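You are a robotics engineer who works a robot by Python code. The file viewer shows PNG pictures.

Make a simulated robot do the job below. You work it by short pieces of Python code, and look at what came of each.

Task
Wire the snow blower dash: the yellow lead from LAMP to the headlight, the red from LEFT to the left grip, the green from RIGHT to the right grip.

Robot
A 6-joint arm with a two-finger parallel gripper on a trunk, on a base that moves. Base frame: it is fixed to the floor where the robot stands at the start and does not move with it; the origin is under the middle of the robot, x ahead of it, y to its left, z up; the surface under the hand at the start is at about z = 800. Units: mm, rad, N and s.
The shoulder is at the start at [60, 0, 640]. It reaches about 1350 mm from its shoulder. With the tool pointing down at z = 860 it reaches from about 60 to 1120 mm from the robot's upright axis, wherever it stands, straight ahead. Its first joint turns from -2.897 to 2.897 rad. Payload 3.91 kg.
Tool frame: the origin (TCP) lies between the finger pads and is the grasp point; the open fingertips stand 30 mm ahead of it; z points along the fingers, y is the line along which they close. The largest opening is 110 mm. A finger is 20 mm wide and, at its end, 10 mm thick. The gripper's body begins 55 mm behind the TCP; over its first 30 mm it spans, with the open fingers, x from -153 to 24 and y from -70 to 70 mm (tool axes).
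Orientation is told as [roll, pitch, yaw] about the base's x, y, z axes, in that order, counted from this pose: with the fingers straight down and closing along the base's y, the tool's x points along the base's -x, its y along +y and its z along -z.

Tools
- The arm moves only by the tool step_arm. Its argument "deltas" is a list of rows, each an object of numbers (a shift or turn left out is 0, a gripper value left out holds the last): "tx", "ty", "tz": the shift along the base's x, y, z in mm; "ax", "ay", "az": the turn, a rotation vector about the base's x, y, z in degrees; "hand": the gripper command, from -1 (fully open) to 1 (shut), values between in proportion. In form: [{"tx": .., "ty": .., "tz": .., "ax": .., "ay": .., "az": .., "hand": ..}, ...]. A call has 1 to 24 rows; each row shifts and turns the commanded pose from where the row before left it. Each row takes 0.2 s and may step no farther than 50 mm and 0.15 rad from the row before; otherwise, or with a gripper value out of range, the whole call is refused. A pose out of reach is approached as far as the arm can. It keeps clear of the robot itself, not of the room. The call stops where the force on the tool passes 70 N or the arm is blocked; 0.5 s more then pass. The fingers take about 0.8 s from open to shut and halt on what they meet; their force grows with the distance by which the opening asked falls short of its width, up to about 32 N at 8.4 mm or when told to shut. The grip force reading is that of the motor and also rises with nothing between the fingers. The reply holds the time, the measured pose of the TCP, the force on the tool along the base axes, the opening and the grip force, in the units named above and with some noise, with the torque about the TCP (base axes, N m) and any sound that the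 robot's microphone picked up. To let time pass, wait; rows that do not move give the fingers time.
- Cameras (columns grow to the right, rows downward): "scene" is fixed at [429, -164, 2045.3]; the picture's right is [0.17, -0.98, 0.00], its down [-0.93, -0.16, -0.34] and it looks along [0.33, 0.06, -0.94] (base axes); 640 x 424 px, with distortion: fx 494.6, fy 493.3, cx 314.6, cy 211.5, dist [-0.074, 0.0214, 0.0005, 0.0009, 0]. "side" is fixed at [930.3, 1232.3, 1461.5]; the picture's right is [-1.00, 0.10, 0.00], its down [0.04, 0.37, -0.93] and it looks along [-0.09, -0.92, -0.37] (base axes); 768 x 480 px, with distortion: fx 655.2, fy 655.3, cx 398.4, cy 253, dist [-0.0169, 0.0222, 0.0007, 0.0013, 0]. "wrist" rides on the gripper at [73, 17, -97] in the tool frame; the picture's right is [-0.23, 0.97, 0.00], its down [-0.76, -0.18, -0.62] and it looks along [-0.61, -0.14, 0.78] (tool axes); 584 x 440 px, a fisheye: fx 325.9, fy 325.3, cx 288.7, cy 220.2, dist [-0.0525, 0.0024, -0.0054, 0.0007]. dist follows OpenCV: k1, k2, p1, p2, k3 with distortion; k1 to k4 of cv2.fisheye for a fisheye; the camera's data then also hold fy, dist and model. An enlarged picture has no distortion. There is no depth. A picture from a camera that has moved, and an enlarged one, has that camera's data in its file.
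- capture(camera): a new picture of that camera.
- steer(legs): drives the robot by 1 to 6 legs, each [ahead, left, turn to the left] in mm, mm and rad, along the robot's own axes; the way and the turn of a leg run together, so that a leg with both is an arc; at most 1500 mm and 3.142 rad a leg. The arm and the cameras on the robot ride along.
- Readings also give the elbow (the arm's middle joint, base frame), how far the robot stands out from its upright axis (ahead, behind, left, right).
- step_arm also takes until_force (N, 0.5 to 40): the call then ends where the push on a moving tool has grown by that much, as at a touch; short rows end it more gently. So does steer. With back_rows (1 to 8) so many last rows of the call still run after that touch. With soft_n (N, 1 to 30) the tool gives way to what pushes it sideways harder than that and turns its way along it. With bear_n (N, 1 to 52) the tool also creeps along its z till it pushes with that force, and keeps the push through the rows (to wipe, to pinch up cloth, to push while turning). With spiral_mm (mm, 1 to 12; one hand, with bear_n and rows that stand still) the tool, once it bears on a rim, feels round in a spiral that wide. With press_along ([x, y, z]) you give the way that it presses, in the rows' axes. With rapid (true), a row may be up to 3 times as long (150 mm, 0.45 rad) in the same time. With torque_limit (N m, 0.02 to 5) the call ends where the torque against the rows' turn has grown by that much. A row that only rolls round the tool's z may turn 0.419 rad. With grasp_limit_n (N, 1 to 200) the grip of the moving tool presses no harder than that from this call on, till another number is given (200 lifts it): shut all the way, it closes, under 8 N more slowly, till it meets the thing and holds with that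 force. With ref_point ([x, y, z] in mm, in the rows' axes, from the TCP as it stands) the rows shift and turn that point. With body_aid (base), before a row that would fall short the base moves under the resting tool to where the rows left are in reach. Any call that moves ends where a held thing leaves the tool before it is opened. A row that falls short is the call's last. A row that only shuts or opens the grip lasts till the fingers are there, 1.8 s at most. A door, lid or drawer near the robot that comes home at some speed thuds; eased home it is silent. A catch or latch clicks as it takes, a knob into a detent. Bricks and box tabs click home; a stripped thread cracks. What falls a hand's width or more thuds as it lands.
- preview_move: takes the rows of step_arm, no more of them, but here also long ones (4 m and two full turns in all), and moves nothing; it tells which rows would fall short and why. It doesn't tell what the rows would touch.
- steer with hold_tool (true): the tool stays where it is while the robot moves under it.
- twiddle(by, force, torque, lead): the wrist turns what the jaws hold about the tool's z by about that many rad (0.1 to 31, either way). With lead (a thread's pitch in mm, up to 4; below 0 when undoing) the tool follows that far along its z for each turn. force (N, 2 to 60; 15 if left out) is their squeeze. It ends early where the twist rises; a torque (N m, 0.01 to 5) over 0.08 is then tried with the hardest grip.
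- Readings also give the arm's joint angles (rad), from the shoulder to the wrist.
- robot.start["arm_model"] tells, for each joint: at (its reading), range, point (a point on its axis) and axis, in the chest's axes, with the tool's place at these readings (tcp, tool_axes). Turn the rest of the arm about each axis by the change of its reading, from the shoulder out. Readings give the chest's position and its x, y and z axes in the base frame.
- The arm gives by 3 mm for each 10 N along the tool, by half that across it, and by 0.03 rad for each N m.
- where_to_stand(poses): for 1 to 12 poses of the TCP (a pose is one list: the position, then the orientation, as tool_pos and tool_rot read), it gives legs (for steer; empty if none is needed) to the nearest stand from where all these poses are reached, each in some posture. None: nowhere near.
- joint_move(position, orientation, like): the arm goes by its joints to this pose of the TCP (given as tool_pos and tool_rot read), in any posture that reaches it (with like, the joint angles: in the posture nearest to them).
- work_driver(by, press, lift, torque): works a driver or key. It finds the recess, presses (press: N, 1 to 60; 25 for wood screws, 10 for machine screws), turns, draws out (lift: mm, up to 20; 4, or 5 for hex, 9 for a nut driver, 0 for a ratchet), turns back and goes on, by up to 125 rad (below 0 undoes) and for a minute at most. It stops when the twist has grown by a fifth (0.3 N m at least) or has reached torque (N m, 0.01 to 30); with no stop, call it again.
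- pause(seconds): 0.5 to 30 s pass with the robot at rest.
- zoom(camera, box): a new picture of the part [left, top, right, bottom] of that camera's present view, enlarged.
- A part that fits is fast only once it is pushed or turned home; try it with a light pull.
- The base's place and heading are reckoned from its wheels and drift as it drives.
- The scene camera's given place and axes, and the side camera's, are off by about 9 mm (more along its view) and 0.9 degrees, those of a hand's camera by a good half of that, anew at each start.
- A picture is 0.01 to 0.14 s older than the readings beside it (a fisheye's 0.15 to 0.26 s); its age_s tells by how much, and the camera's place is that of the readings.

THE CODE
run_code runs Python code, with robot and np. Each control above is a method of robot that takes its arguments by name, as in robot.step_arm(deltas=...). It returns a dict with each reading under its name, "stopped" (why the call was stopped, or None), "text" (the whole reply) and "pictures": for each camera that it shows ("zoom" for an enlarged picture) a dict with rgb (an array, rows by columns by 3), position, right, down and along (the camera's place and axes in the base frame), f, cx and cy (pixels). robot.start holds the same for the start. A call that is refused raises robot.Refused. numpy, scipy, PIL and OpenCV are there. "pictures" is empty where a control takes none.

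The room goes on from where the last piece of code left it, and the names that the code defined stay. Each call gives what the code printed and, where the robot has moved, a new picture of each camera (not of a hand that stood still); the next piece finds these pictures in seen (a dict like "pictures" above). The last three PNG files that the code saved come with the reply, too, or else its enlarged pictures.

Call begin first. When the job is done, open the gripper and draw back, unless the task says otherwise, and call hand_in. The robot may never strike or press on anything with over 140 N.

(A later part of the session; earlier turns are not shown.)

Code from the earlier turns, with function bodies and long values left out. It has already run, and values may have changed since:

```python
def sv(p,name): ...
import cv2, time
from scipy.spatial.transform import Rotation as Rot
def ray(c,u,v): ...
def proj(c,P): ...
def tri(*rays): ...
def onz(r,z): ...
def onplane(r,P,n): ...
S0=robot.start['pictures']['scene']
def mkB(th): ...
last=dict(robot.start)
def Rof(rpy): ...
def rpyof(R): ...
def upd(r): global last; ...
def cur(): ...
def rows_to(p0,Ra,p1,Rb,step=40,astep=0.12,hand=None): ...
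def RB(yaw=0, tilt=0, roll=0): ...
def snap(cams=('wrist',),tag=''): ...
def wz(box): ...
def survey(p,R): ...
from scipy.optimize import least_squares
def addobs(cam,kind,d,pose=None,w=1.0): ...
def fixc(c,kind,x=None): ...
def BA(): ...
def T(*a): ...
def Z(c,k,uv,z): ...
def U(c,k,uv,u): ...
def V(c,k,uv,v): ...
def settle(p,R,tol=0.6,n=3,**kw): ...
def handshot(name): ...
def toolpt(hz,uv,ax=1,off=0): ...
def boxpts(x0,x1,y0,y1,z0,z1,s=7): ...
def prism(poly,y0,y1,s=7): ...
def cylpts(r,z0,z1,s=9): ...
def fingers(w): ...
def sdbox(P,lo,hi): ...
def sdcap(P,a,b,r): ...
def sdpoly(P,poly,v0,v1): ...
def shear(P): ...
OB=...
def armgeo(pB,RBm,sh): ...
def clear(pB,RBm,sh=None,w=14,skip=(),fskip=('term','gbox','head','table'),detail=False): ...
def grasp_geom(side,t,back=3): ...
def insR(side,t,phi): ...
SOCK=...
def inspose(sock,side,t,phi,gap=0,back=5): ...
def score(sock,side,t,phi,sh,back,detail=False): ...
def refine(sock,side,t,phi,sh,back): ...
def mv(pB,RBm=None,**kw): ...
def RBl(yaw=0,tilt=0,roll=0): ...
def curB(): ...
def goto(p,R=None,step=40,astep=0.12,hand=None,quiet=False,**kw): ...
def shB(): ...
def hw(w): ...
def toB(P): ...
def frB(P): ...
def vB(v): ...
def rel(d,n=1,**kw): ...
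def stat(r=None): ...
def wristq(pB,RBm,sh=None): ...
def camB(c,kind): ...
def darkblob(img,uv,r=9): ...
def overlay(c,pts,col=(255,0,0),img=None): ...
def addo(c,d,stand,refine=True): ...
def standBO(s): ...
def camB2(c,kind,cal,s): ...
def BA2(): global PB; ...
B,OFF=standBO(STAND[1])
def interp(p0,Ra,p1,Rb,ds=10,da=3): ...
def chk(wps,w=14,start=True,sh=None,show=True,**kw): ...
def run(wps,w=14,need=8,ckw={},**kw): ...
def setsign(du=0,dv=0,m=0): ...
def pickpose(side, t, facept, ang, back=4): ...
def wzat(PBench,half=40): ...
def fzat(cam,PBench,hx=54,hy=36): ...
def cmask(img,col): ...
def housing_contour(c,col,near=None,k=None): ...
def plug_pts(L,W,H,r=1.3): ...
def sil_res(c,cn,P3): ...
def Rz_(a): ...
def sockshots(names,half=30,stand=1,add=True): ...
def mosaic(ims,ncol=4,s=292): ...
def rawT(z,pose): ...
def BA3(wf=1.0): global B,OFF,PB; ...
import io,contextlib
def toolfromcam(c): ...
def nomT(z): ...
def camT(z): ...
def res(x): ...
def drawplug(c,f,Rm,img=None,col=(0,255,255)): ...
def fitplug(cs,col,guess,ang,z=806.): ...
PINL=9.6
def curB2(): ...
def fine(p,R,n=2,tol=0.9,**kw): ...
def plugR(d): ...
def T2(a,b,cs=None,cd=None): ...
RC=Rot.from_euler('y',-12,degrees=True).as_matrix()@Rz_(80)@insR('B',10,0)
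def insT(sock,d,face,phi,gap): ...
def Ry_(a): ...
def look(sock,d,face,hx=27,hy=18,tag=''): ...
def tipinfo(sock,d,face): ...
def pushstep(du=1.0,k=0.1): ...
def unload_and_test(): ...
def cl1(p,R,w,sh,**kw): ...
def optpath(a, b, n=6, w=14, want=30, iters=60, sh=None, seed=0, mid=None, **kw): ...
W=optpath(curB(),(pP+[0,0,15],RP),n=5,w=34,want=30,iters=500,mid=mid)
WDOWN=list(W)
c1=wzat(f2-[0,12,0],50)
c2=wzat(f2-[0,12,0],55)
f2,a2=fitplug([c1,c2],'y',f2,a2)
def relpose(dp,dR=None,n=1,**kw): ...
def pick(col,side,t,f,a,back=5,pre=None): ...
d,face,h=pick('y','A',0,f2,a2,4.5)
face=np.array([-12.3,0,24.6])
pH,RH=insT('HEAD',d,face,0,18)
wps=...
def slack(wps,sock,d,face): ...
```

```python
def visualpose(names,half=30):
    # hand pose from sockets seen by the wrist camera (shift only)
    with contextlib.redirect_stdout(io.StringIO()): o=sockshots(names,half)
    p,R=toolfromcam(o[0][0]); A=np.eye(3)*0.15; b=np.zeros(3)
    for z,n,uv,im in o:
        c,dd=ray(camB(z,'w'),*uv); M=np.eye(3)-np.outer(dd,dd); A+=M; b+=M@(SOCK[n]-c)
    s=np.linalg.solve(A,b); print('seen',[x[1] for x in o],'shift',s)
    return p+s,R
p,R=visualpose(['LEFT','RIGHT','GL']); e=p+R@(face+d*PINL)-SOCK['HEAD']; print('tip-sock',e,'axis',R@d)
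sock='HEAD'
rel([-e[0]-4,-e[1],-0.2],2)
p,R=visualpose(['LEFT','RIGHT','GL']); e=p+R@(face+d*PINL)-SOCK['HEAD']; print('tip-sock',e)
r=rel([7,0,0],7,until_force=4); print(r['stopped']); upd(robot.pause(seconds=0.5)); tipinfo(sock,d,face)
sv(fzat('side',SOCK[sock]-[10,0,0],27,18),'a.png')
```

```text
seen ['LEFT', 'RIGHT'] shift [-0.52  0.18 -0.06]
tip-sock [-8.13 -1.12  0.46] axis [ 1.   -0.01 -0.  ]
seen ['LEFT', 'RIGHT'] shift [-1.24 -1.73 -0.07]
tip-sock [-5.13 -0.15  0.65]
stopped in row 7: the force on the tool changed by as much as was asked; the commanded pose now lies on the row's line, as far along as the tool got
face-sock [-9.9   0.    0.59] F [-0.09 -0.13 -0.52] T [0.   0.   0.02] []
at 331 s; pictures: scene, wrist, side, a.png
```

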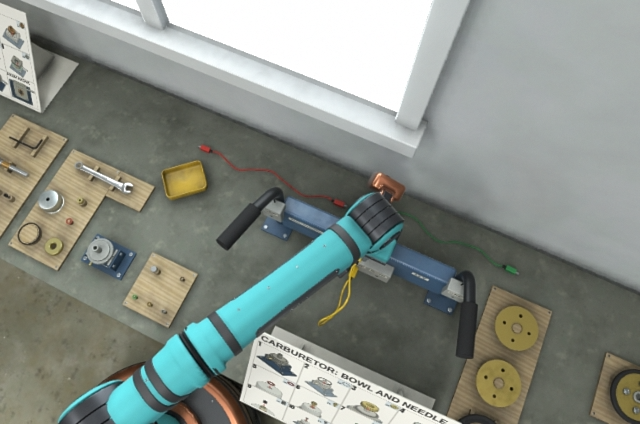

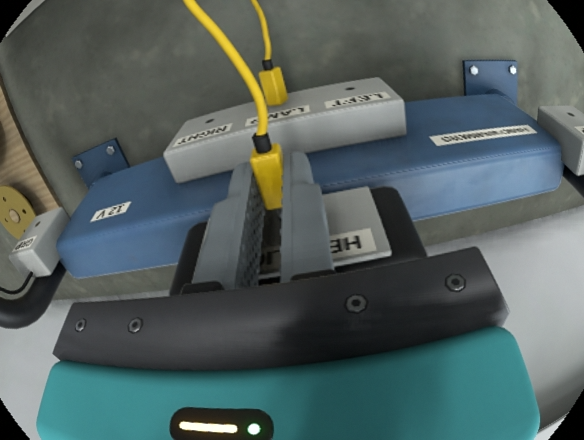

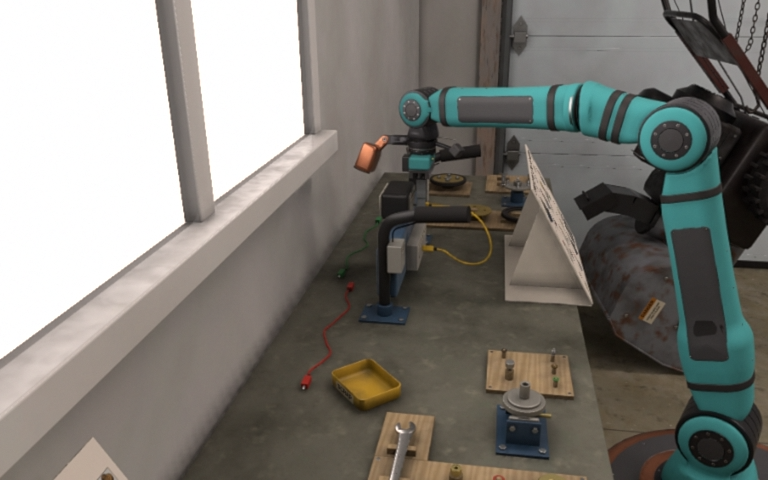

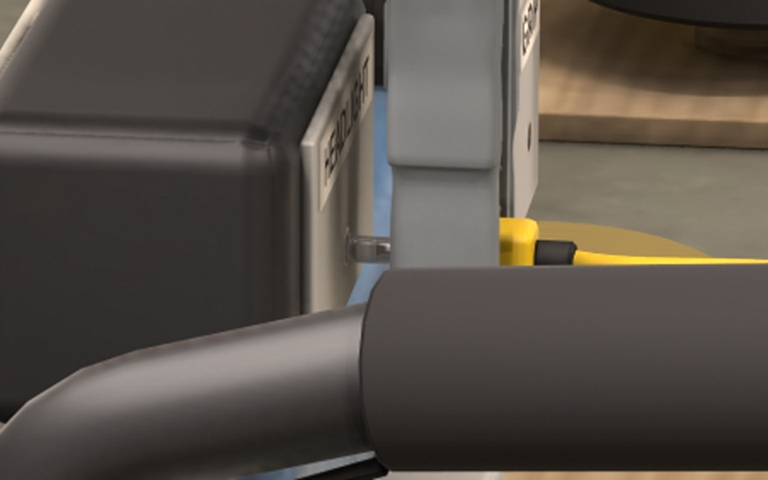

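```python
def pushin(nmax=20,flim=20):
    snap_=False
    for i in range(nmax):
        F=pushstep(1.0,0.08)
        if 'snap' in last['text']: snap_=True
        if F[0]<-flim or (snap_ and F[0]<-16) or np.hypot(F[1],F[2])>12: break
    print('snap',snap_); return snap_
ok=pushin()
sv(fzat('side',SOCK[sock]-[10,0,0],27,18),'a.png'); h=camT(wz([215,105,335,235])); sv(drawplug(h,face,plugR(d)),'b.png')
```

```text
face-sock [-8.3   0.41  2.47] F [-1.75  0.98 -0.33] T [0.02 0.06 0.  ] []
face-sock [-7.76  0.41  2.37] F [-2.24  2.03  0.59] T [0.01 0.04 0.05] []
face-sock [-6.75  1.03  0.6 ] F [-3.39 -0.34  0.81] T [0.02 0.06 0.02] []
face-sock [-6.02  0.41  1.62] F [-4.48  1.36  0.37] T [0.03 0.09 0.04] []
face-sock [-5.9   0.47  1.59] F [-5.34  0.42  0.22] T [-0.02  0.12 -0.04] []
face-sock [-5.73  0.2   1.29] F [-7.55  0.86 -0.19] T [-0.03  0.17 -0.03] []
face-sock [-3.58  1.59  1.34] F [-9.71  0.92 -0.46] T [0.02 0.26 0.  ] []
face-sock [-3.14  1.5   1.34] F [-11.21   1.97  -0.42] T [0.02 0.27 0.03] []
face-sock [-2.65  0.49  0.56] F [-9.36  1.17 -0.38] T [0.01 0.21 0.  ] []
face-sock [-1.48  0.37  0.36] F [-8.96  1.52 -0.29] T [0.05 0.23 0.03] ['heard: snap']
face-sock [-0.39  0.14  0.36] F [-9.33  1.29 -0.06] T [0.03 0.23 0.03] []
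face-sock [0.09 0.17 0.34] F [-10.33   1.68  -0.04] T [0.04 0.24 0.05] []
face-sock [0.07 0.07 0.32] F [-16.09   1.08   0.42] T [0.03 0.3  0.08] []
snap True
at 343 s; pictures: scene, wrist, side, a.png, b.png
```

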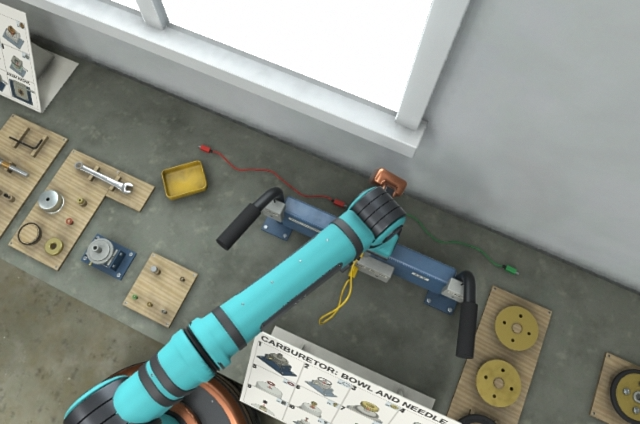

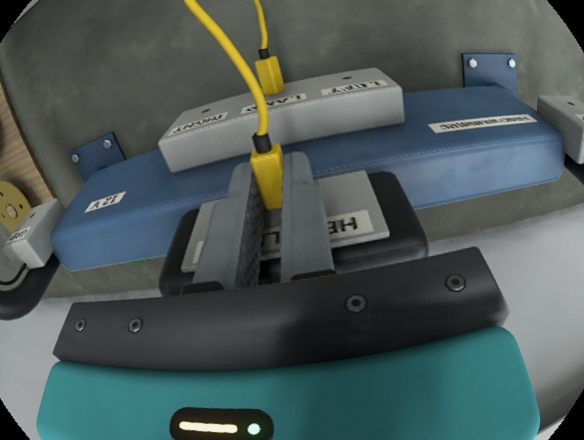

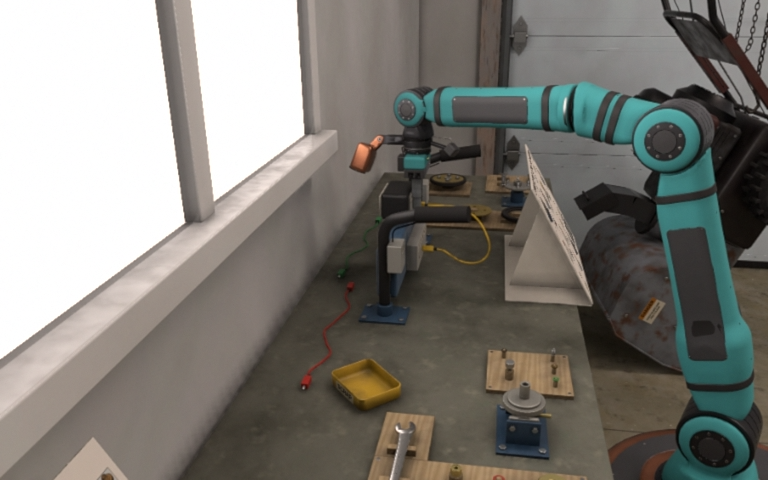

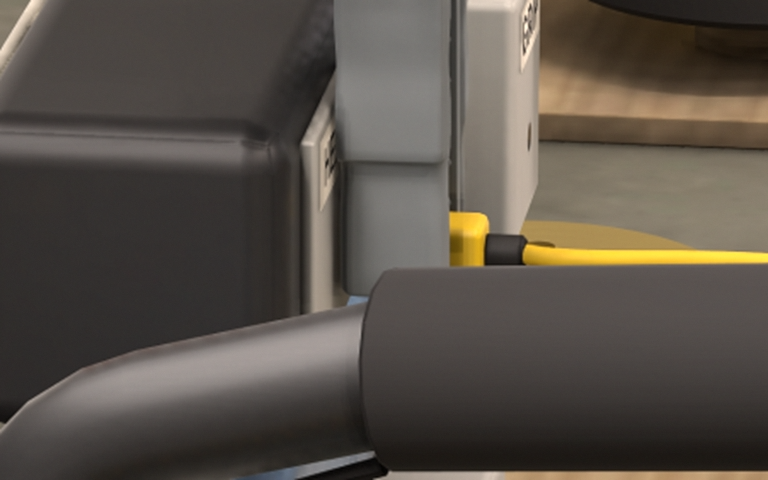

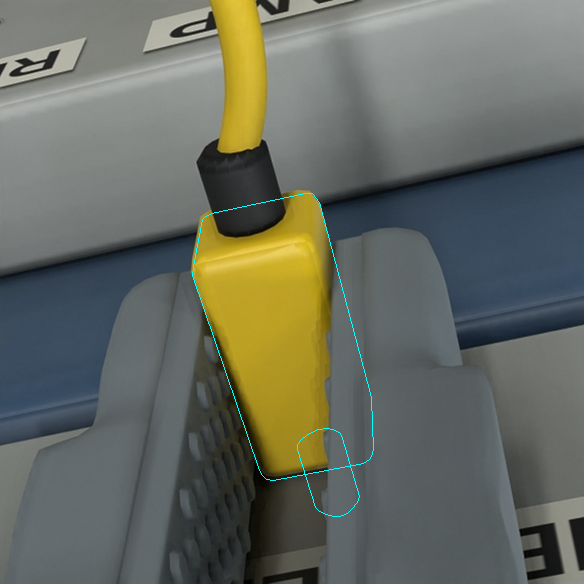

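```python
unload_and_test()
upd(robot.step_arm(deltas=[dict(hand=hw(16)),dict(hand=hw(22)),dict(hand=hw(30))])); upd(robot.pause(seconds=0.6)); stat()
p,R=curB()
run([(p+[-4,0,6],R),(p+[-8,0,45],R)],w=30,need=8,step=10,until_force=5)
run([([720,0,1140],RBl(0,5))],w=30,hand=hw(60))
upd(robot.pause(seconds=0.6)); sv(wz([130,0,400,220]),'a.png')
sv(camB(robot.zoom(camera='side',box=[360,160,530,320])['pictures']['zoom'],'d'),'b.png')
```

```text
face-sock [0.12 0.09 0.36] F [-11.75  -1.07   0.09] T [0.   0.24 0.03] []
face-sock [0.19 0.08 0.29] F [-7.71 -0.74  0.1 ] T [-0.01  0.17  0.05] []
face-sock [0.14 0.06 0.32] F [-3.28  0.35 -2.4 ] T [0.05 0.13 0.04] []
face-sock [0.05 0.12 0.33] F [-0.33 -2.48  0.96] T [-0.03 -0.01 -0.03] []
face-sock [0.14 0.12 0.33] F [-0.21 -3.    0.83] T [-0.05  0.03  0.01] []
face-sock [0.17 0.09 0.29] F [ 2.65 -2.74  1.21] T [-0.07 -0.03 -0.01] []
face-sock [0.15 0.07 0.37] F [ 1.7   1.01 -1.21] T [0.02 0.01 0.02] []
face-sock [0.1  0.07 0.34] F [-1.53  1.41  0.67] T [0.04 0.05 0.02] []
t 352.0 B [ 773.7   -31.64 1003.8 ] rot [  0.17   0.06 -14.67] F(B) [ 0.15  0.23 -0.18] w 29.7 g 0.1 q [ 0.46  0.2   1.45  0.    1.49 -0.44] stop None
seg 0 min (12.2, 'dash', 'fing') at 0.00 q4 [0. 0.] q5 1.49 1.49 q6 [-0.45 -0.45] 
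seg 1 min (19.2, 'dash', 'fing') at 0.00 q4 [0. 0.] q5 1.49 1.56 q6 [-0.45 -0.45] 
t 354.8 B [ 765.16  -31.37 1049.6 ] rot [  0.06   0.06 -14.67] F(B) [-0.13  0.9   0.4 ] w 29.7 g 0.1 q [ 0.46  0.2   1.38  0.    1.57 -0.45] stop None
seg 0 min (41.7, 'sill', 'copper') at 0.00 q4 [0.   0.04] q5 1.57 1.63 q6 [-0.45 -0.45] 
t 356.0 B [ 723.43   -1.91 1140.4 ] rot [  0.23  -4.81 -14.84] F(B) [ 1.   -0.67 -0.2 ] w 59.9 g 0.1 q [ 0.46  0.1   1.33  0.04  1.63 -0.45] stop None
at 357 s; pictures: scene, wrist, side, a.png, b.png
```

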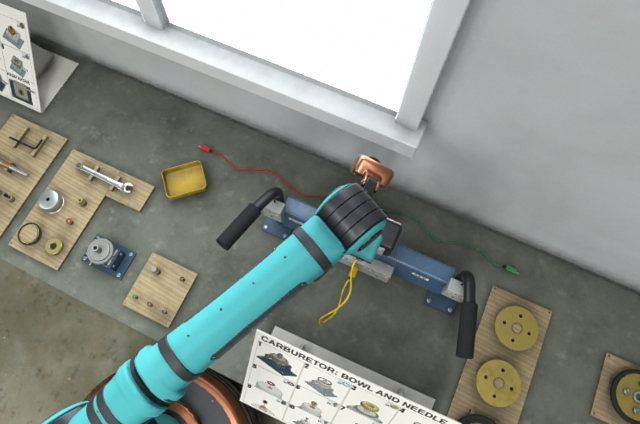

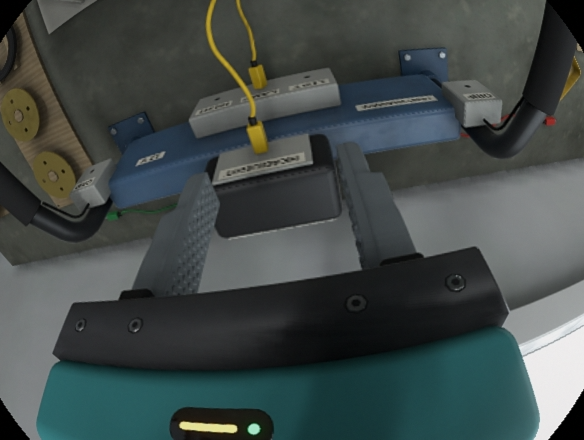

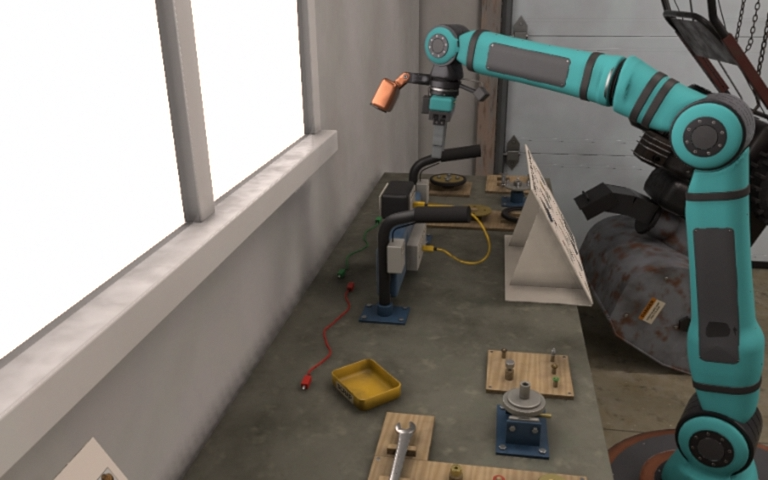

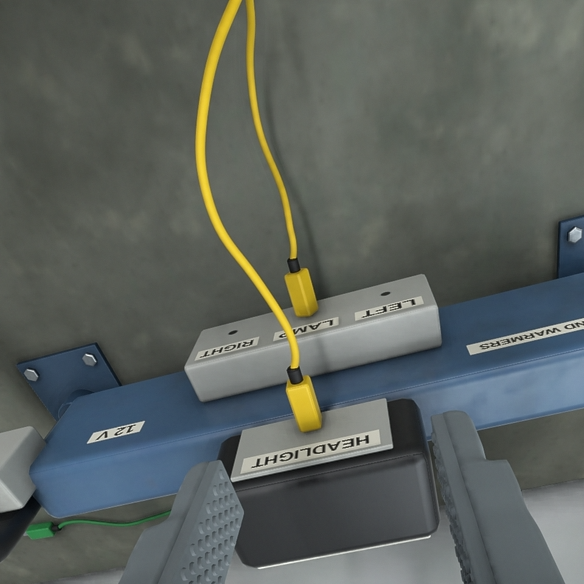

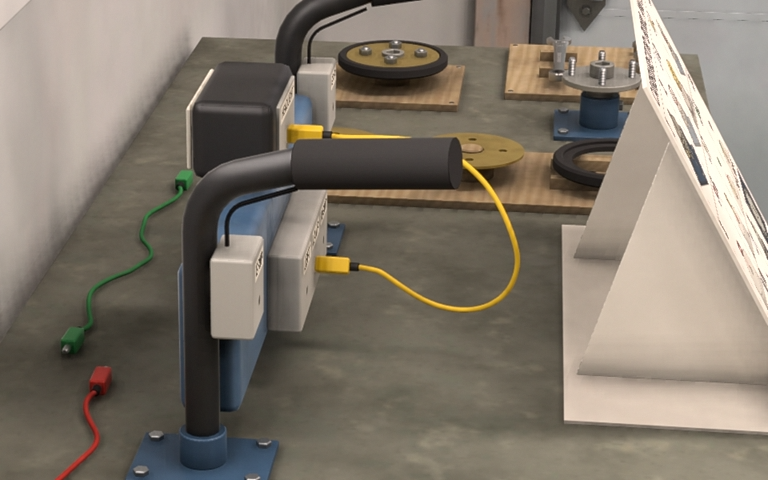

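```python
cw=camB(wz([130,0,400,220]),'w'); cd=camB(robot.zoom(camera='side',box=[360,160,530,320])['pictures']['zoom'],'d'); csn=camB(robot.zoom(camera='scene',box=[290,240,410,340])['pictures']['zoom'],'s')
def trace(cs,col,P0,w=3.0):
    # fit a chain of 3D points to the lead's colour in several pictures
    dts=[cv2.distanceTransform(1-cmask(c['rgb'],col),cv2.DIST_L2,3) for c in cs]; P0=np.array(P0,float)
    from scipy.ndimage import map_coordinates
    def res(x):
        P=np.r_[P0[:1],x.reshape(-1,3),P0[-1:]]; r=[]
        for c,dt in zip(cs,dts):
            uv=proj(c,P); ins=(uv[:,0]>0)&(uv[:,1]>0)&(uv[:,0]<dt.shape[1])&(uv[:,1]<dt.shape[0])
            r+=list(map_coordinates(dt,[uv[:,1],uv[:,0]],order=1,mode='nearest')*ins*np.linalg.norm(P-c['position'],axis=1)/c['f'])
        r+=list((np.diff(P,2,axis=0)*0.1).ravel())+list(((P-P0)*0.03).ravel())
        return np.array(r)
    return np.r_[P0[:1],least_squares(res,P0[1:-1].ravel(),loss='soft_l1',diff_step=3e-4).x.reshape(-1,3),P0[-1:]]
YL=trace([cw,cd,csn],'y',[(752,-31,978.6),(720,-40,977),(690,-50,975),(660,-50,970),(630,-48,958),(605,-42,935),(595,-35,905),(600,-30,870),(615,-30,845),(645,-35,835),(690,-35,850),(728,-31,869)])
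print(YL)
def chain(P,Q,r=3): return np.min([sdcap(P,a,b,r) for a,b in zip(Q[:-1],Q[1:])],0)
OB['ylead']=lambda P: np.minimum(chain(P,YL),np.minimum(sdcap(P,SOCK['LAMP'],SOCK['LAMP']-[27,0,0],9),sdcap(P,SOCK['HEAD'],SOCK['HEAD']-[27,0,0],9)))
def table(sock,side,ts,phis,sh,back=5):
    print(sock,side,sh,'phi',phis)
    for t in ts:
        print(' t',t,[ '%d%s'%(c[0],c[1][:2]) for c in [min(clear(*inspose(sock,side,t,ph,g,back),sh,fskip=('term','gbox','head','table','dash')) for g in(0,15)) for ph in phis]])
for side in 'AB':
    table('GL',side,[0,10,20,30,40],[-70,-60,-50,-40,50,60,70,80,90],shB())
table('LEFT','B',[12,16,20],[20,24,28,32,36],shB())
for sh in [(130,276),(130,-50),(130,-350)]:
    table('RIGHT','B',[5,10,15,20],[-15,-20,-25,-30,-35,-40],sh)
for sh in [(130,-50),(130,-350)]:
  for side in 'AB':
    table('GR',side,[0,10,20,30,40],[-90,-80,-70,-60,-50,40,50,60,70],sh)
```

```text
[[752.   -31.   978.6 ]
 [723.44 -30.2  977.12]
 [697.42 -36.11 977.66]
 [650.2  -38.22 976.37]
 [634.35 -31.9  953.93]
 [621.57 -26.2  925.88]
 [607.63 -20.65 899.52]
 [605.23 -16.25 872.75]
 [612.11 -18.63 850.88]
 [646.22 -27.32 837.82]
 [687.08 -28.94 849.68]
 [728.   -31.   869.  ]]
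GL A [127.22 278.31] phi [-70, -60, -50, -40, 50, 60, 70, 80, 90]
 t 0 ['-32yl', '-15da', '0da', '2da', '-4ha', '10ha', '26ha', '31ha', '31ha']
 t 10 ['-25yl', '-2da', '4da', '8ha', '-5ha', '9ha', '23ha', '31ha', '31ha']
 t 20 ['-18da', '-12he', '3he', '9ha', '-6ha', '9ha', '22ha', '31ha', '31ha']
 t 30 ['-35si', '-16si', '2si', '11ha', '-7ha', '9ha', '22ha', '31ha', '31ha']
 t 40 ['-46si', '-39si', '-21si', '-2si', '-7ha', '8ha', '22ha', '31ha', '29bo']
GL B [127.22 278.31] phi [-70, -60, -50, -40, 50, 60, 70, 80, 90]
 t 0 ['-32yl', '-12he', '2da', '2da', '-4ha', '10ha', '26ha', '31ha', '31ha']
 t 10 ['-25yl', '0he', '12he', '8ha', '-5ha', '9ha', '23ha', '31ha', '31ha']
 t 20 ['-17yl', '-2he', '7he', '9ha', '-6ha', '9ha', '22ha', '31ha', '31ha']
 t 30 ['-35si', '-16si', '2si', '11ha', '-7ha', '9ha', '22ha', '31ha', '31ha']
 t 40 ['-46si', '-39si', '-21si', '-2si', '-7ha', '8ha', '22ha', '31ha', '29bo']
LEFT B [127.22 278.31] phi [20, 24, 28, 32, 36]
 t 12 ['8he', '18he', '18ha', '4ha', '-8ha']
 t 16 ['10he', '20he', '22ha', '8ha', '-3ha']
 t 20 ['11he', '22he', '26ha', '14ha', '3ha']
RIGHT B (130, 276) phi [-15, -20, -25, -30, -35, -40]
 t 5 ['15yl', '14da', '7da', '0da', '-8da', '-24ha']
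 t 10 ['15yl', '21da', '14da', '6da', '-3ha', '-17ha']
 t 15 ['15yl', '23yl', '19da', '11da', '2da', '-9ha']
 t 20 ['15yl', '23yl', '18si', '12si', '5si', '-1si']
RIGHT B (130, -50) phi [-15, -20, -25, -30, -35, -40]
 t 5 ['15yl', '14da', '7da', '0da', '-11ha', '-26ha']
 t 10 ['15yl', '21da', '14da', '6da', '-6ha', '-19ha']
 t 15 ['15yl', '23yl', '19da', '11da', '0ha', '-11ha']
 t 20 ['15yl', '17si', '12si', '6si', '0si', '-7si']
RIGHT B (130, -350) phi [-15, -20, -25, -30, -35, -40]
 t 5 ['15yl', '14da', '7da', '0da', '-13ha', '-28ha']
 t 10 ['15yl', '21da', '14da', '6da', '-9ha', '-22ha']
 t 15 ['15yl', '23yl', '19da', '11da', '-3ha', '-15ha']
 t 20 ['15yl', '18si', '12si', '6si', '0si', '-8si']
GR A (130, -50) phi [-90, -80, -70, -60, -50, 40, 50, 60, 70]
 t 0 ['-119q5', '-115q5', '14si', '10ha', '-3ha', '1ha', '0da', '-15da', '-34yl']
 t 10 ['-22si', '-9si', '5si', '10ha', '-4ha', '7ha', '4da', '-1da', '-29yl']
 t 20 ['-23si', '-15si', '-4si', '9si', '-5ha', '8ha', '4he', '-10he', '-27yl']
 t 30 ['-21si', '-18si', '-13si', '-5si', '-7ha', '10ha', '-2si', '-22si', '-43si']
 t 40 ['-25si', '-21si', '-22si', '-22si', '-16si', '-8si', '-26si', '-44si', '-46si']
GR B (130, -50) phi [-90, -80, -70, -60, -50, 40, 50, 60, 70]
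 t 0 ['-119q5', '-115q5', '14si', '10ha', '-3ha', '1ha', '2da', '-13he', '-34yl']
 t 10 ['-22si', '-9si', '5si', '10ha', '-4ha', '7ha', '17da', '9yl', '-29yl']
 t 20 ['-23si', '-15si', '-4si', '9si', '-5ha', '8ha', '18si', '-1si', '-27yl']
 t 30 ['-21si', '-18si', '-13si', '-5si', '-7ha', '10ha', '-2si', '-22si', '-43si']
 t 40 ['-25si', '-21si', '-22si', '-22si', '-16si', '-8si', '-26si', '-44si', '-46si']
GR A (130, -350) phi [-90, -80, -70, -60, -50, 40, 50, 60, 70]
 t 0 ['31ha', '31ha', '26ha', '10ha', '-3ha', '1ha', '0da', '-15da', '-33yl']
 t 10 ['31ha', '31ha', '24ha', '10ha', '-4ha', '7ha', '4da', '-1da', '-28yl']
 t 20 ['31ha', '31ha', '23ha', '10ha', '-5ha', '8ha', '4he', '-10he', '-26yl']
 t 30 ['32ha', '31ha', '22ha', '9ha', '-7ha', '10ha', '1si', '-17si', '-37si']
 t 40 ['32ha', '32ha', '22ha', '9ha', '-7ha', '-7si', '-23si', '-40si', '-45si']
GR B (130, -350) phi [-90, -80, -70, -60, -50, 40, 50, 60, 70]
 t 0 ['31ha', '31ha', '26ha', '10ha', '-3ha', '1ha', '2da', '-12he', '-33yl']
 t 10 ['31ha', '31ha', '24ha', '10ha', '-4ha', '7ha', '17da', '10yl', '-28yl']
 t 20 ['31ha', '31ha', '23ha', '10ha', '-5ha', '8ha', '22si', '3si', '-26yl']
 t 30 ['32ha', '31ha', '22ha', '9ha', '-7ha', '10ha', '1si', '-17si', '-37si']
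 t 40 ['29si', '31si', '22ha', '9ha', '-7ha', '-7si', '-23si', '-40si', '-45si']
at 357 s; pictures: 508_zoom.png, 509_zoom.png, 510_zoom.png
```

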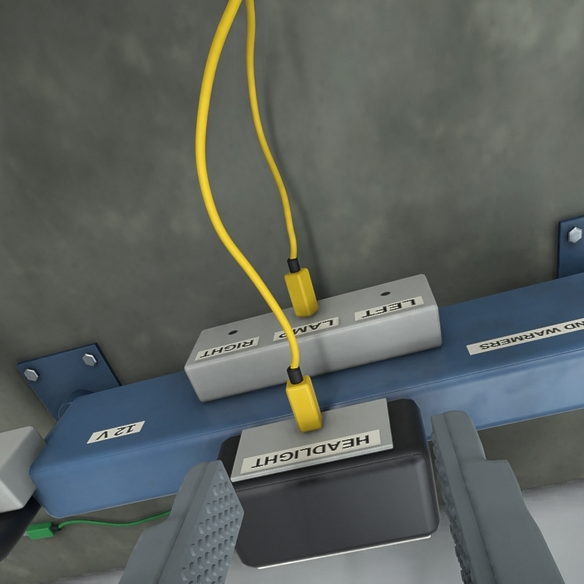

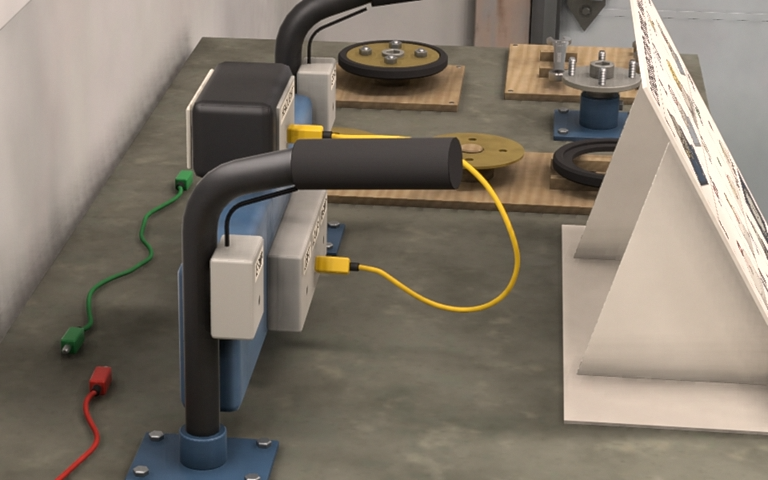

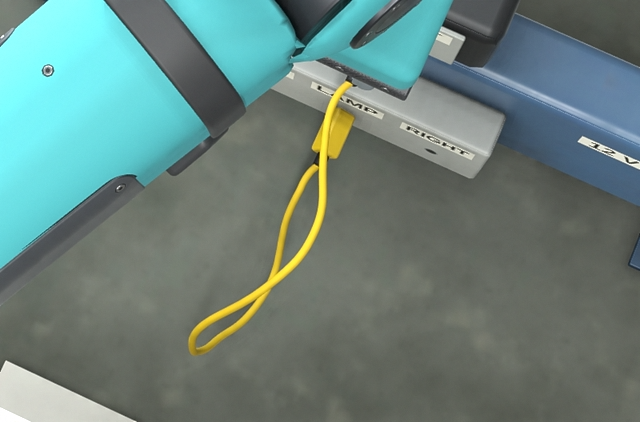

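```python
g=onz(ray(camB(S0,'s'),205,148),806)
cs=[fzat('scene',g,27,18)]
f1,a1=fitplug(cs,'r',g+[0,13,0],90)
pR,RR=pickpose('B',18,f1,a1,5); print(pR,clear(pR,RR,shB(),w=30,detail=True))
run([([660,200,1170],RBl(-50,0)),([780,440,1130],RBl(-90,0)),(pR+[-40,10,110],RR),(pR+[-5,-5,45],RR)],w=32,hand=hw(32),need=15,step=25)
upd(robot.pause(seconds=0.6)); c1=wzat(f1-[0,12,0],50)
f1,a1=fitplug([c1],'r',f1,a1); sv(drawplug(c1,f1,Rz_(a1)),'a.png')
```

```text
plug [908.24 494.6   91.62] rms 0.7153657312786906
[908.92 470.83 832.12] [(13.1, 'tray', 'fing'), (42.5, 'sill', 'wrist'), (42.9, 'table', 'copper'), (49.6, 'wall', 'palm')]
seg 0 min (75.1, 'handleL', 'fing') at 0.95 q4 [ 0.04 -0.  ] q5 1.63 1.75 q6 [-0.44  0.73] 
seg 1 min (65.1, 'handleL', 'fing') at 0.25 q4 [0. 0.] q5 1.7 1.75 q6 [0.73 1.81] 
seg 2 min (47.7, 'sill', 'wrist') at 1.00 q4 [0.   0.32] q5 1.34 1.7 q6 [1.81 1.66] 
seg 3 min (19.5, 'sill', 'wrist') at 1.00 q4 [0.32 0.33] q5 1.26 1.34 q6 [1.66 1.6 ] 
t 366.8 B [903.12 465.31 874.7 ] rot [   0.17   18.05 -102.67] F(B) [ 0.51 -0.38 -0.1 ] w 31.9 g 0.2 q [-0.15  0.35  1.5   0.33  1.26  1.6 ] stop None
plug [905.78 494.16  91.32] rms 0.12691801171058525
at 367 s; pictures: scene, wrist, side, a.png
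```

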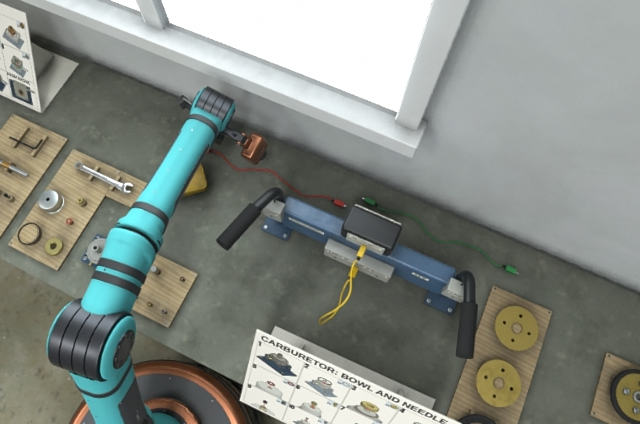

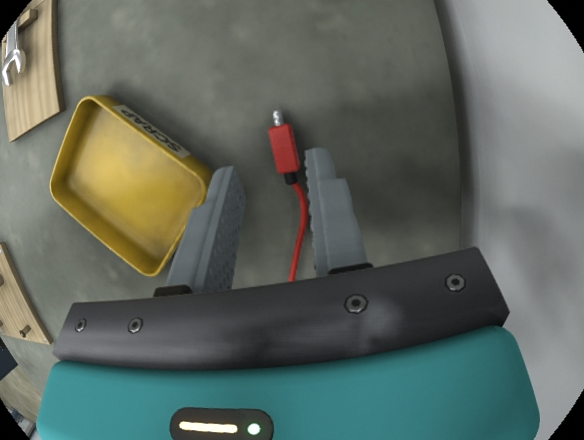

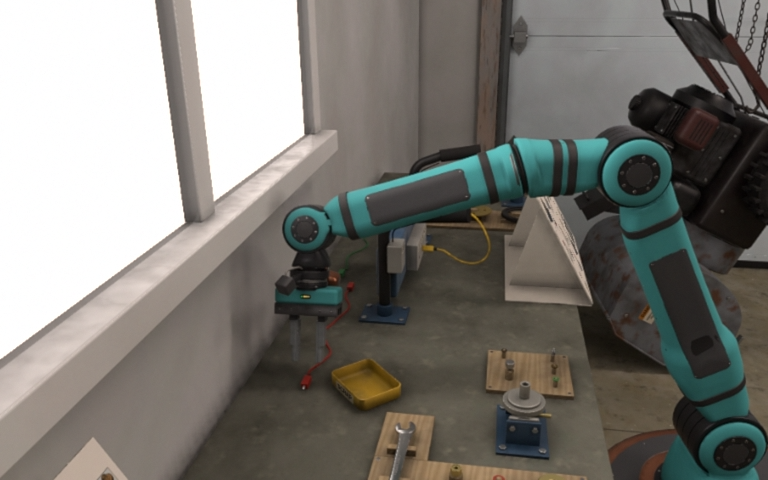

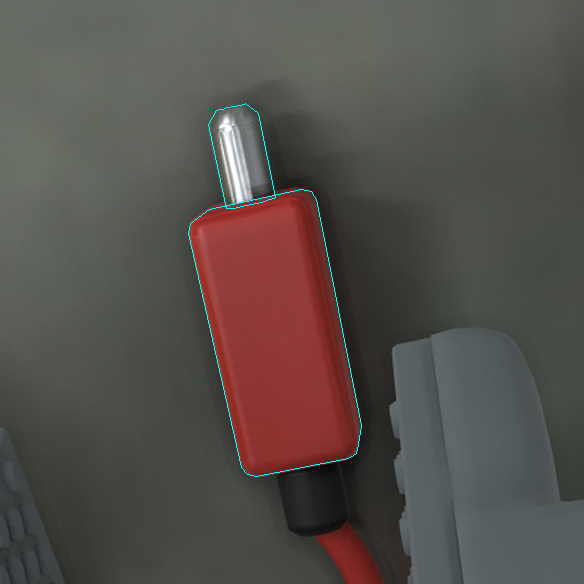

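```python
pR,RR=pickpose('B',18,f1,a1,5)
run([(pR+[0,0,18],RR)],w=30,hand=hw(28),step=10)
d,face,h=pick('r','B',18,f1,a1,5); print(d,face)
```

```text
seg 0 min (14.1, 'tray', 'fing') at 0.67 q4 [0.33 0.33] q5 1.22 1.26 q6 [1.6 1.6] 
t 368.4 B [905.99 470.6  850.8 ] rot [  -0.06   17.99 -103.19] F(B) [ 0.83 -0.4   0.2 ] w 27.7 g 0.2 q [-0.15  0.36  1.52  0.33  1.22  1.6 ] stop None
plug [905.61 492.65  91.71] rms 0.16473233760553044
clear [(10.5, 'tray', 'fing'), (43.2, 'table', 'copper')]
t 372.4 B [903.7  468.66 831.4 ] rot [  -0.06   17.99 -102.79] F(B) [0.27 0.17 1.8 ] w 27.7 g 0.0 q [-0.15  0.37  1.55  0.34  1.2   1.58] stop stopped in row 10: the force on the tool changed by as much as was asked; the commanded pose now lies on the row's line, as far along as the tool got
fingertip low [805.99 799.82 806.05 799.88]
t 374.9 B [903.61 470.19 832.2 ] rot [  -0.29   17.82 -102.85] F(B) [-0.14 -0.18 -0.16] w 11.9 g 31.8 q [-0.15  0.37  1.55  0.34  1.2   1.58] stop None
[0.95 0.   0.31] [14.55  0.   32.19]
at 377 s; pictures: scene, wrist, side, a.png
```

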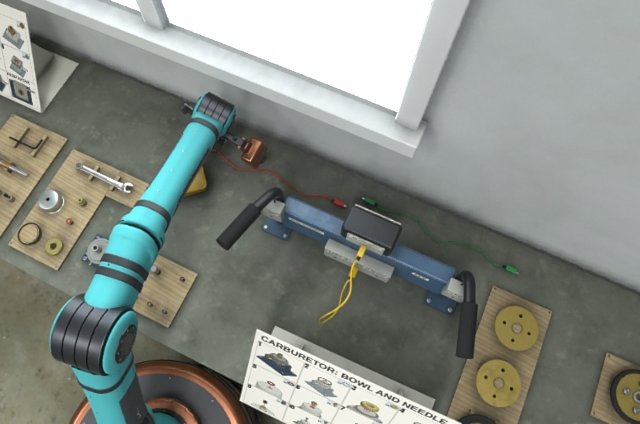

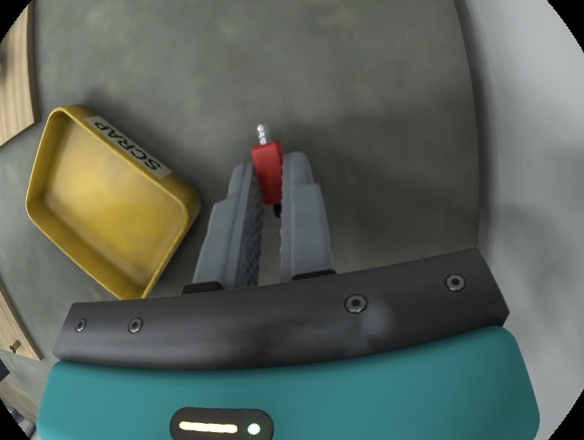

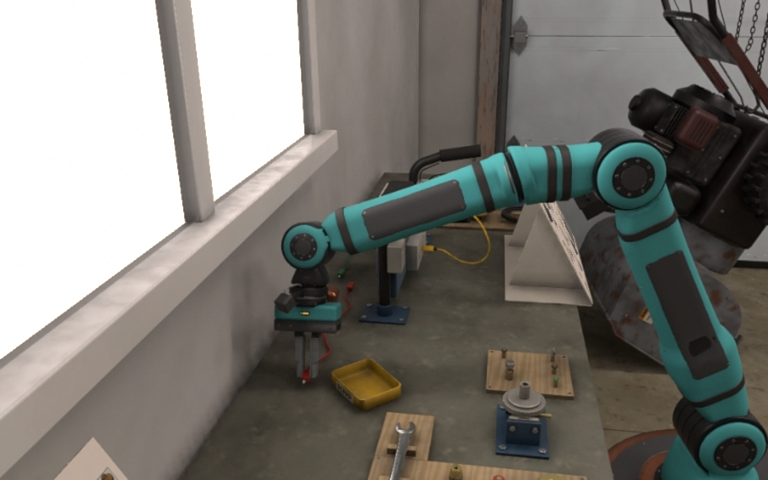

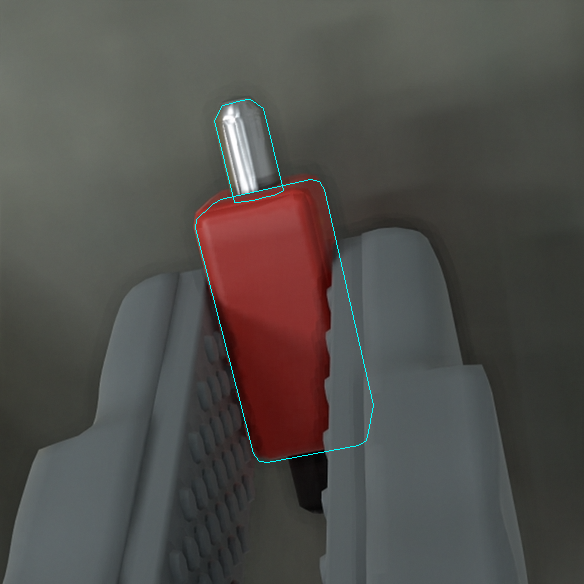

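```python
face=face+d*0.3
RL=Ry_(-15)@RR
run([([903,465,890],RL),([903,430,1020],RL),([903,350,1160],RL),([910,280,1295],RL)],w=13,need=10,step=15)
upd(robot.pause(seconds=1.5))
sv(camB(robot.zoom(camera='side',box=[220,60,460,400])['pictures']['zoom'],'d'),'a.png')
```

```text
seg 0 min (21.2, 'tray', 'fing') at 0.00 q4 [0.33 0.32] q5 0.99 1.22 q6 [1.59 1.53] 
seg 1 min (23.6, 'sill', 'palm') at 1.00 q4 [0.32 0.3 ] q5 0.99 1.22 q6 [1.53 1.56] 
seg 2 min (18.4, 'sill', 'palm') at 0.18 q4 [0.3  0.31] q5 1.22 1.51 q6 [1.56 1.54] 
seg 3 min (30.4, 'sill', 'palm') at 1.00 q4 [0.31 0.35] q5 1.51 1.88 q6 [1.54 1.57] 
t 386.7 B [ 909.7   280.33 1294.7 ] rot [ 15.24  17.02 -98.61] F(B) [ 0.24  0.68 -0.2 ] w 11.8 g 32.2 q [0.09 0.45 0.56 0.35 1.89 1.57] stop None
at 388 s; pictures: scene, wrist, side, a.png
```

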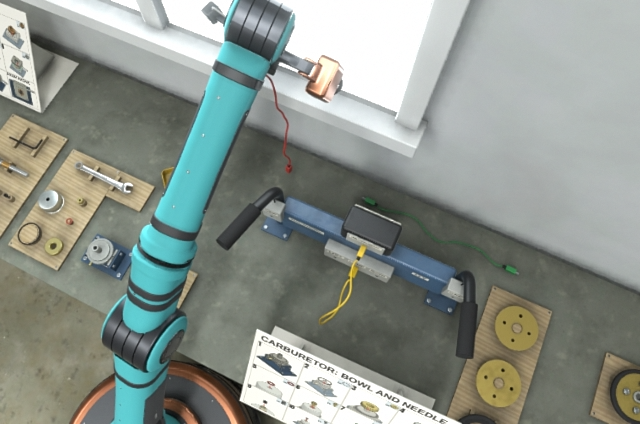

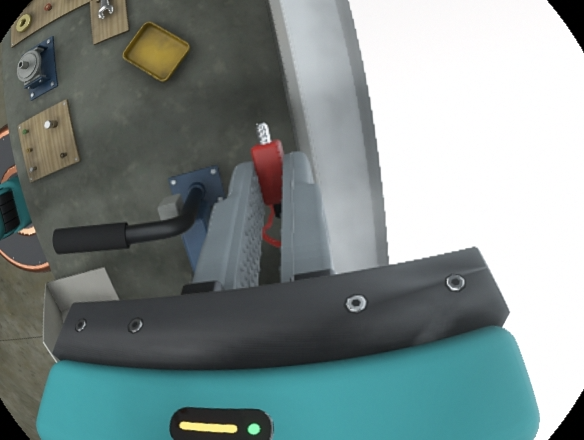

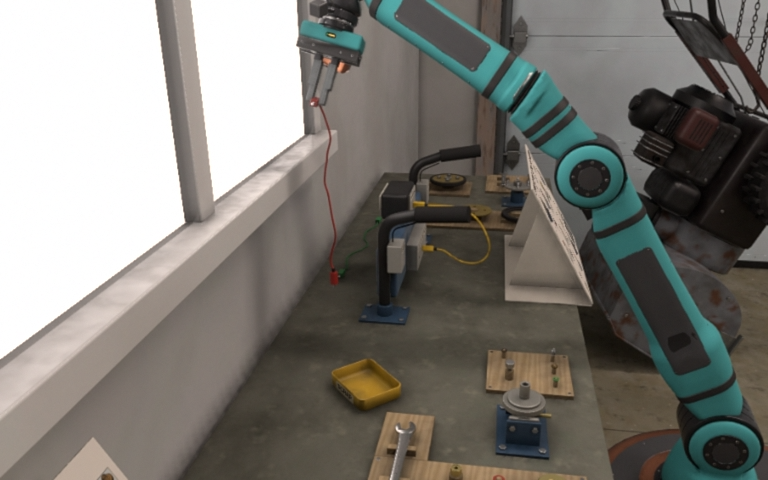

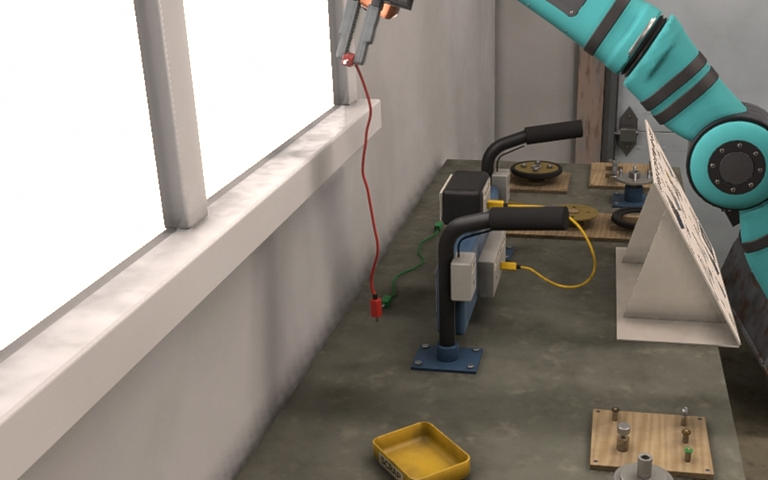

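```python
print(T2((289,168),(334,277)),curB()[0])
run([([900,360,1300],RL),([640,365,1305],RC),([570,340,1305],RC),([540,305,1300],RC)],w=13,need=10,step=14)
upd(robot.pause(seconds=2))
pI,RI=insT('LEFT',d,face,26,17); print(pI)
wps=[([535,300,1238],RC),([565,240,1190],Ry_(-8)@Rz_(65)@insR('B',10,0)),([640,140,1130],Rz_(42)@insR('B',10,5)),([715,60,1070],Rz_(14)@insR('B',12,18)),(pI+[4,3,100],RI),(pI+[0,2,50],RI),(pI,RI)]
chk(wps,w=13)
sv(camB(robot.zoom(camera='side',box=[370,60,650,400])['pictures']['zoom'],'d'),'a.png')
```

```text
(array([918.84, 222.9 , 895.31]), array([0.26, 0.26])) [ 909.94  280.6  1294.7 ]
seg 0 min (30.1, 'sill', 'palm') at 0.00 q4 [0.35 0.32] q5 1.84 1.89 q6 [1.58 1.66] 
seg 1 min (40.4, 'sill', 'palm') at 0.00 q4 [0.32 0.15] q5 1.73 1.84 q6 [1.66 1.88] 
seg 2 min (218.9, 'table', 'fore') at 0.00 q4 [0.15 0.16] q5 1.73 1.75 q6 [1.88 1.84] 
seg 3 min (223.5, 'table', 'fore') at 0.00 q4 [0.16 0.18] q5 1.75 1.77 q6 [1.84 1.76] 
t 397.5 B [ 542.96  306.55 1298.9 ] rot [  11.8    11.52 -112.7 ] F(B) [ 0.37 -0.22 -0.2 ] w 11.8 g 31.6 q [ 0.03 -0.26  1.4   0.17  1.77  1.77] stop None
[721.58  35.27 892.49]
seg 0 min (177.3, 'handleL', 'fing') at 1.00 q4 [0.17 0.18] q5 1.66 1.76 q6 [1.77 1.72] 
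seg 1 min (112.8, 'handleL', 'fing') at 1.00 q4 [0.18 0.19] q5 1.61 1.66 q6 [1.72 1.84] 
seg 2 min (69.5, 'handleL', 'fing') at 0.79 q4 [0.19 0.11] q5 1.5 1.61 q6 [1.84 2.1 ] 
seg 3 min (36.4, 'sign', 'copper') at 1.00 q4 [ 0.11 -0.16] q5 1.19 1.5 q6 [2.1  2.59] 
seg 4 min (22.0, 'sign', 'copper') at 0.33 q4 [-0.16 -0.4 ] q5 0.95 1.19 q6 [2.59 2.95] 
seg 5 min (37.1, 'ylead', 'fing') at 0.00 q4 [-0.4  -0.42] q5 0.87 0.95 q6 [2.95 2.99] BAD
seg 6 min (28.2, 'head', 'cam') at 1.00 q4 [-0.42 -0.46] q5 0.78 0.87 q6 [2.99 3.04] BAD
at 401 s; pictures: scene, wrist, side, a.png
```

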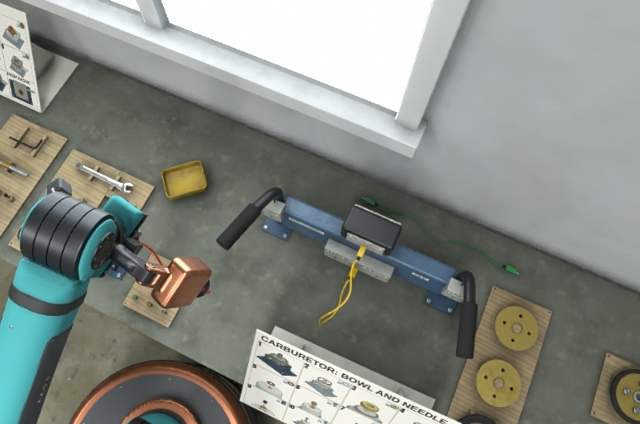

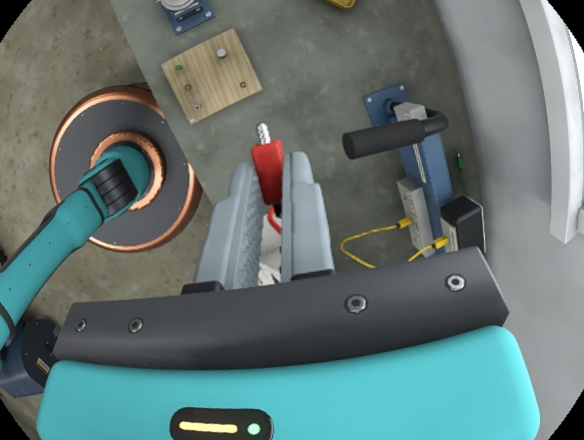

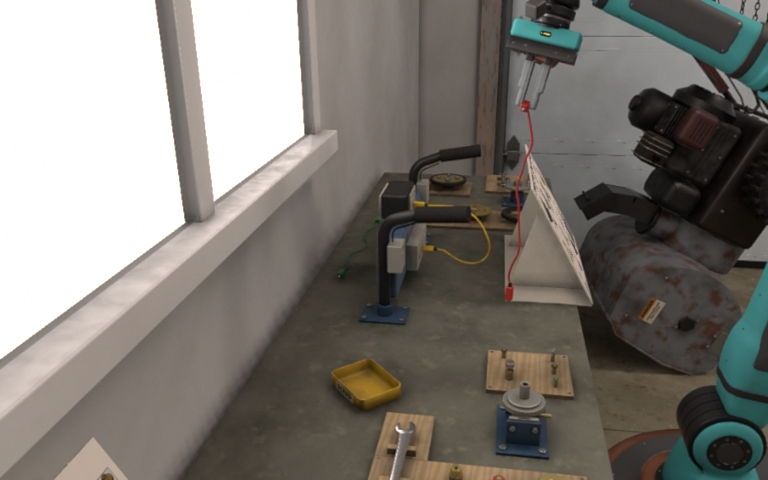

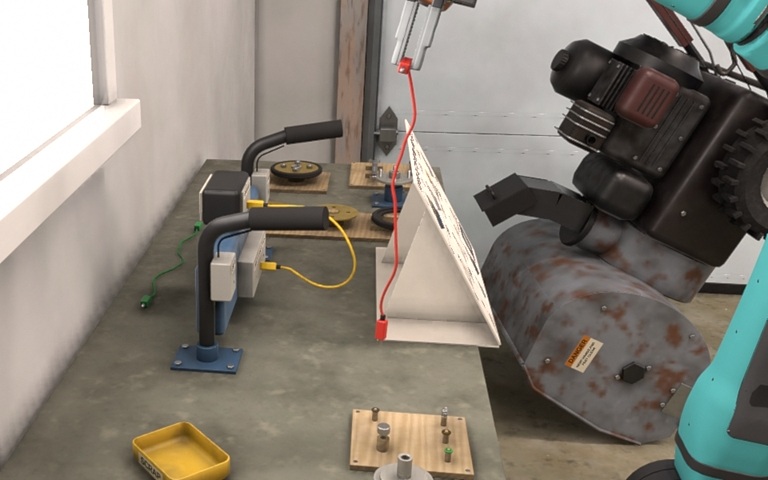

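```python
for sh in [(127,278),(127,380),(127,450),(127,520)]:
    p,R=insT('LEFT',d,face,26,0); p2,R2=pickpose('A',0,[535,235,806],100,5); p3,R3=inspose('GL','A',0,78,0,5); p4,R4=inspose('GL','B',10,78,0,5)
    print(sh,clear(p,R,sh,detail=True)[:2],wristq(p,R,sh),'\n   pick',clear(p2,R2,sh),wristq(p2,R2,sh),'GL A',clear(p3,R3,sh,fskip=('dash','gbox')),wristq(p3,R3,sh),'GL B',wristq(p4,R4,sh))
```

```text
(127, 278) [(26.3, 'head', 'cam'), (28.4, 'ylead', 'fing')] [-0.46  0.79  3.05] 
   pick (35.5, 'boardL', 'copper') [ 0.    1.13 -1.89] GL A (31.2, 'handleL', 'fing') [-1.28  1.65  0.56] GL B [-1.37  1.51 -2.56]
(127, 380) [(26.3, 'head', 'cam'), (28.4, 'ylead', 'fing')] [-0.37  0.73  2.85] 
   pick (35.5, 'boardL', 'copper') [ 0.    1.12 -2.12] GL A (31.2, 'handleL', 'fing') [-1.36  1.52  0.54] GL B [-1.45  1.37 -2.58]
(127, 450) [(26.3, 'head', 'cam'), (28.4, 'ylead', 'fing')] [-0.31  0.71  2.71] 
   pick (35.5, 'boardL', 'copper') [ 0.    1.12 -2.26] GL A (31.2, 'handleL', 'fing') [-1.41  1.43  0.52] GL B [-1.51  1.27 -2.59]
(127, 520) [(26.3, 'head', 'cam'), (28.4, 'ylead', 'fing')] [-0.24  0.7   2.58] 
   pick (35.5, 'boardL', 'copper') [-0.    1.12 -2.38] GL A (31.2, 'handleL', 'fing') [-1.46  1.33  0.5 ] GL B [-1.57  1.17 -2.59]
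at 401 s; pictures: none, as the robot has not moved
```

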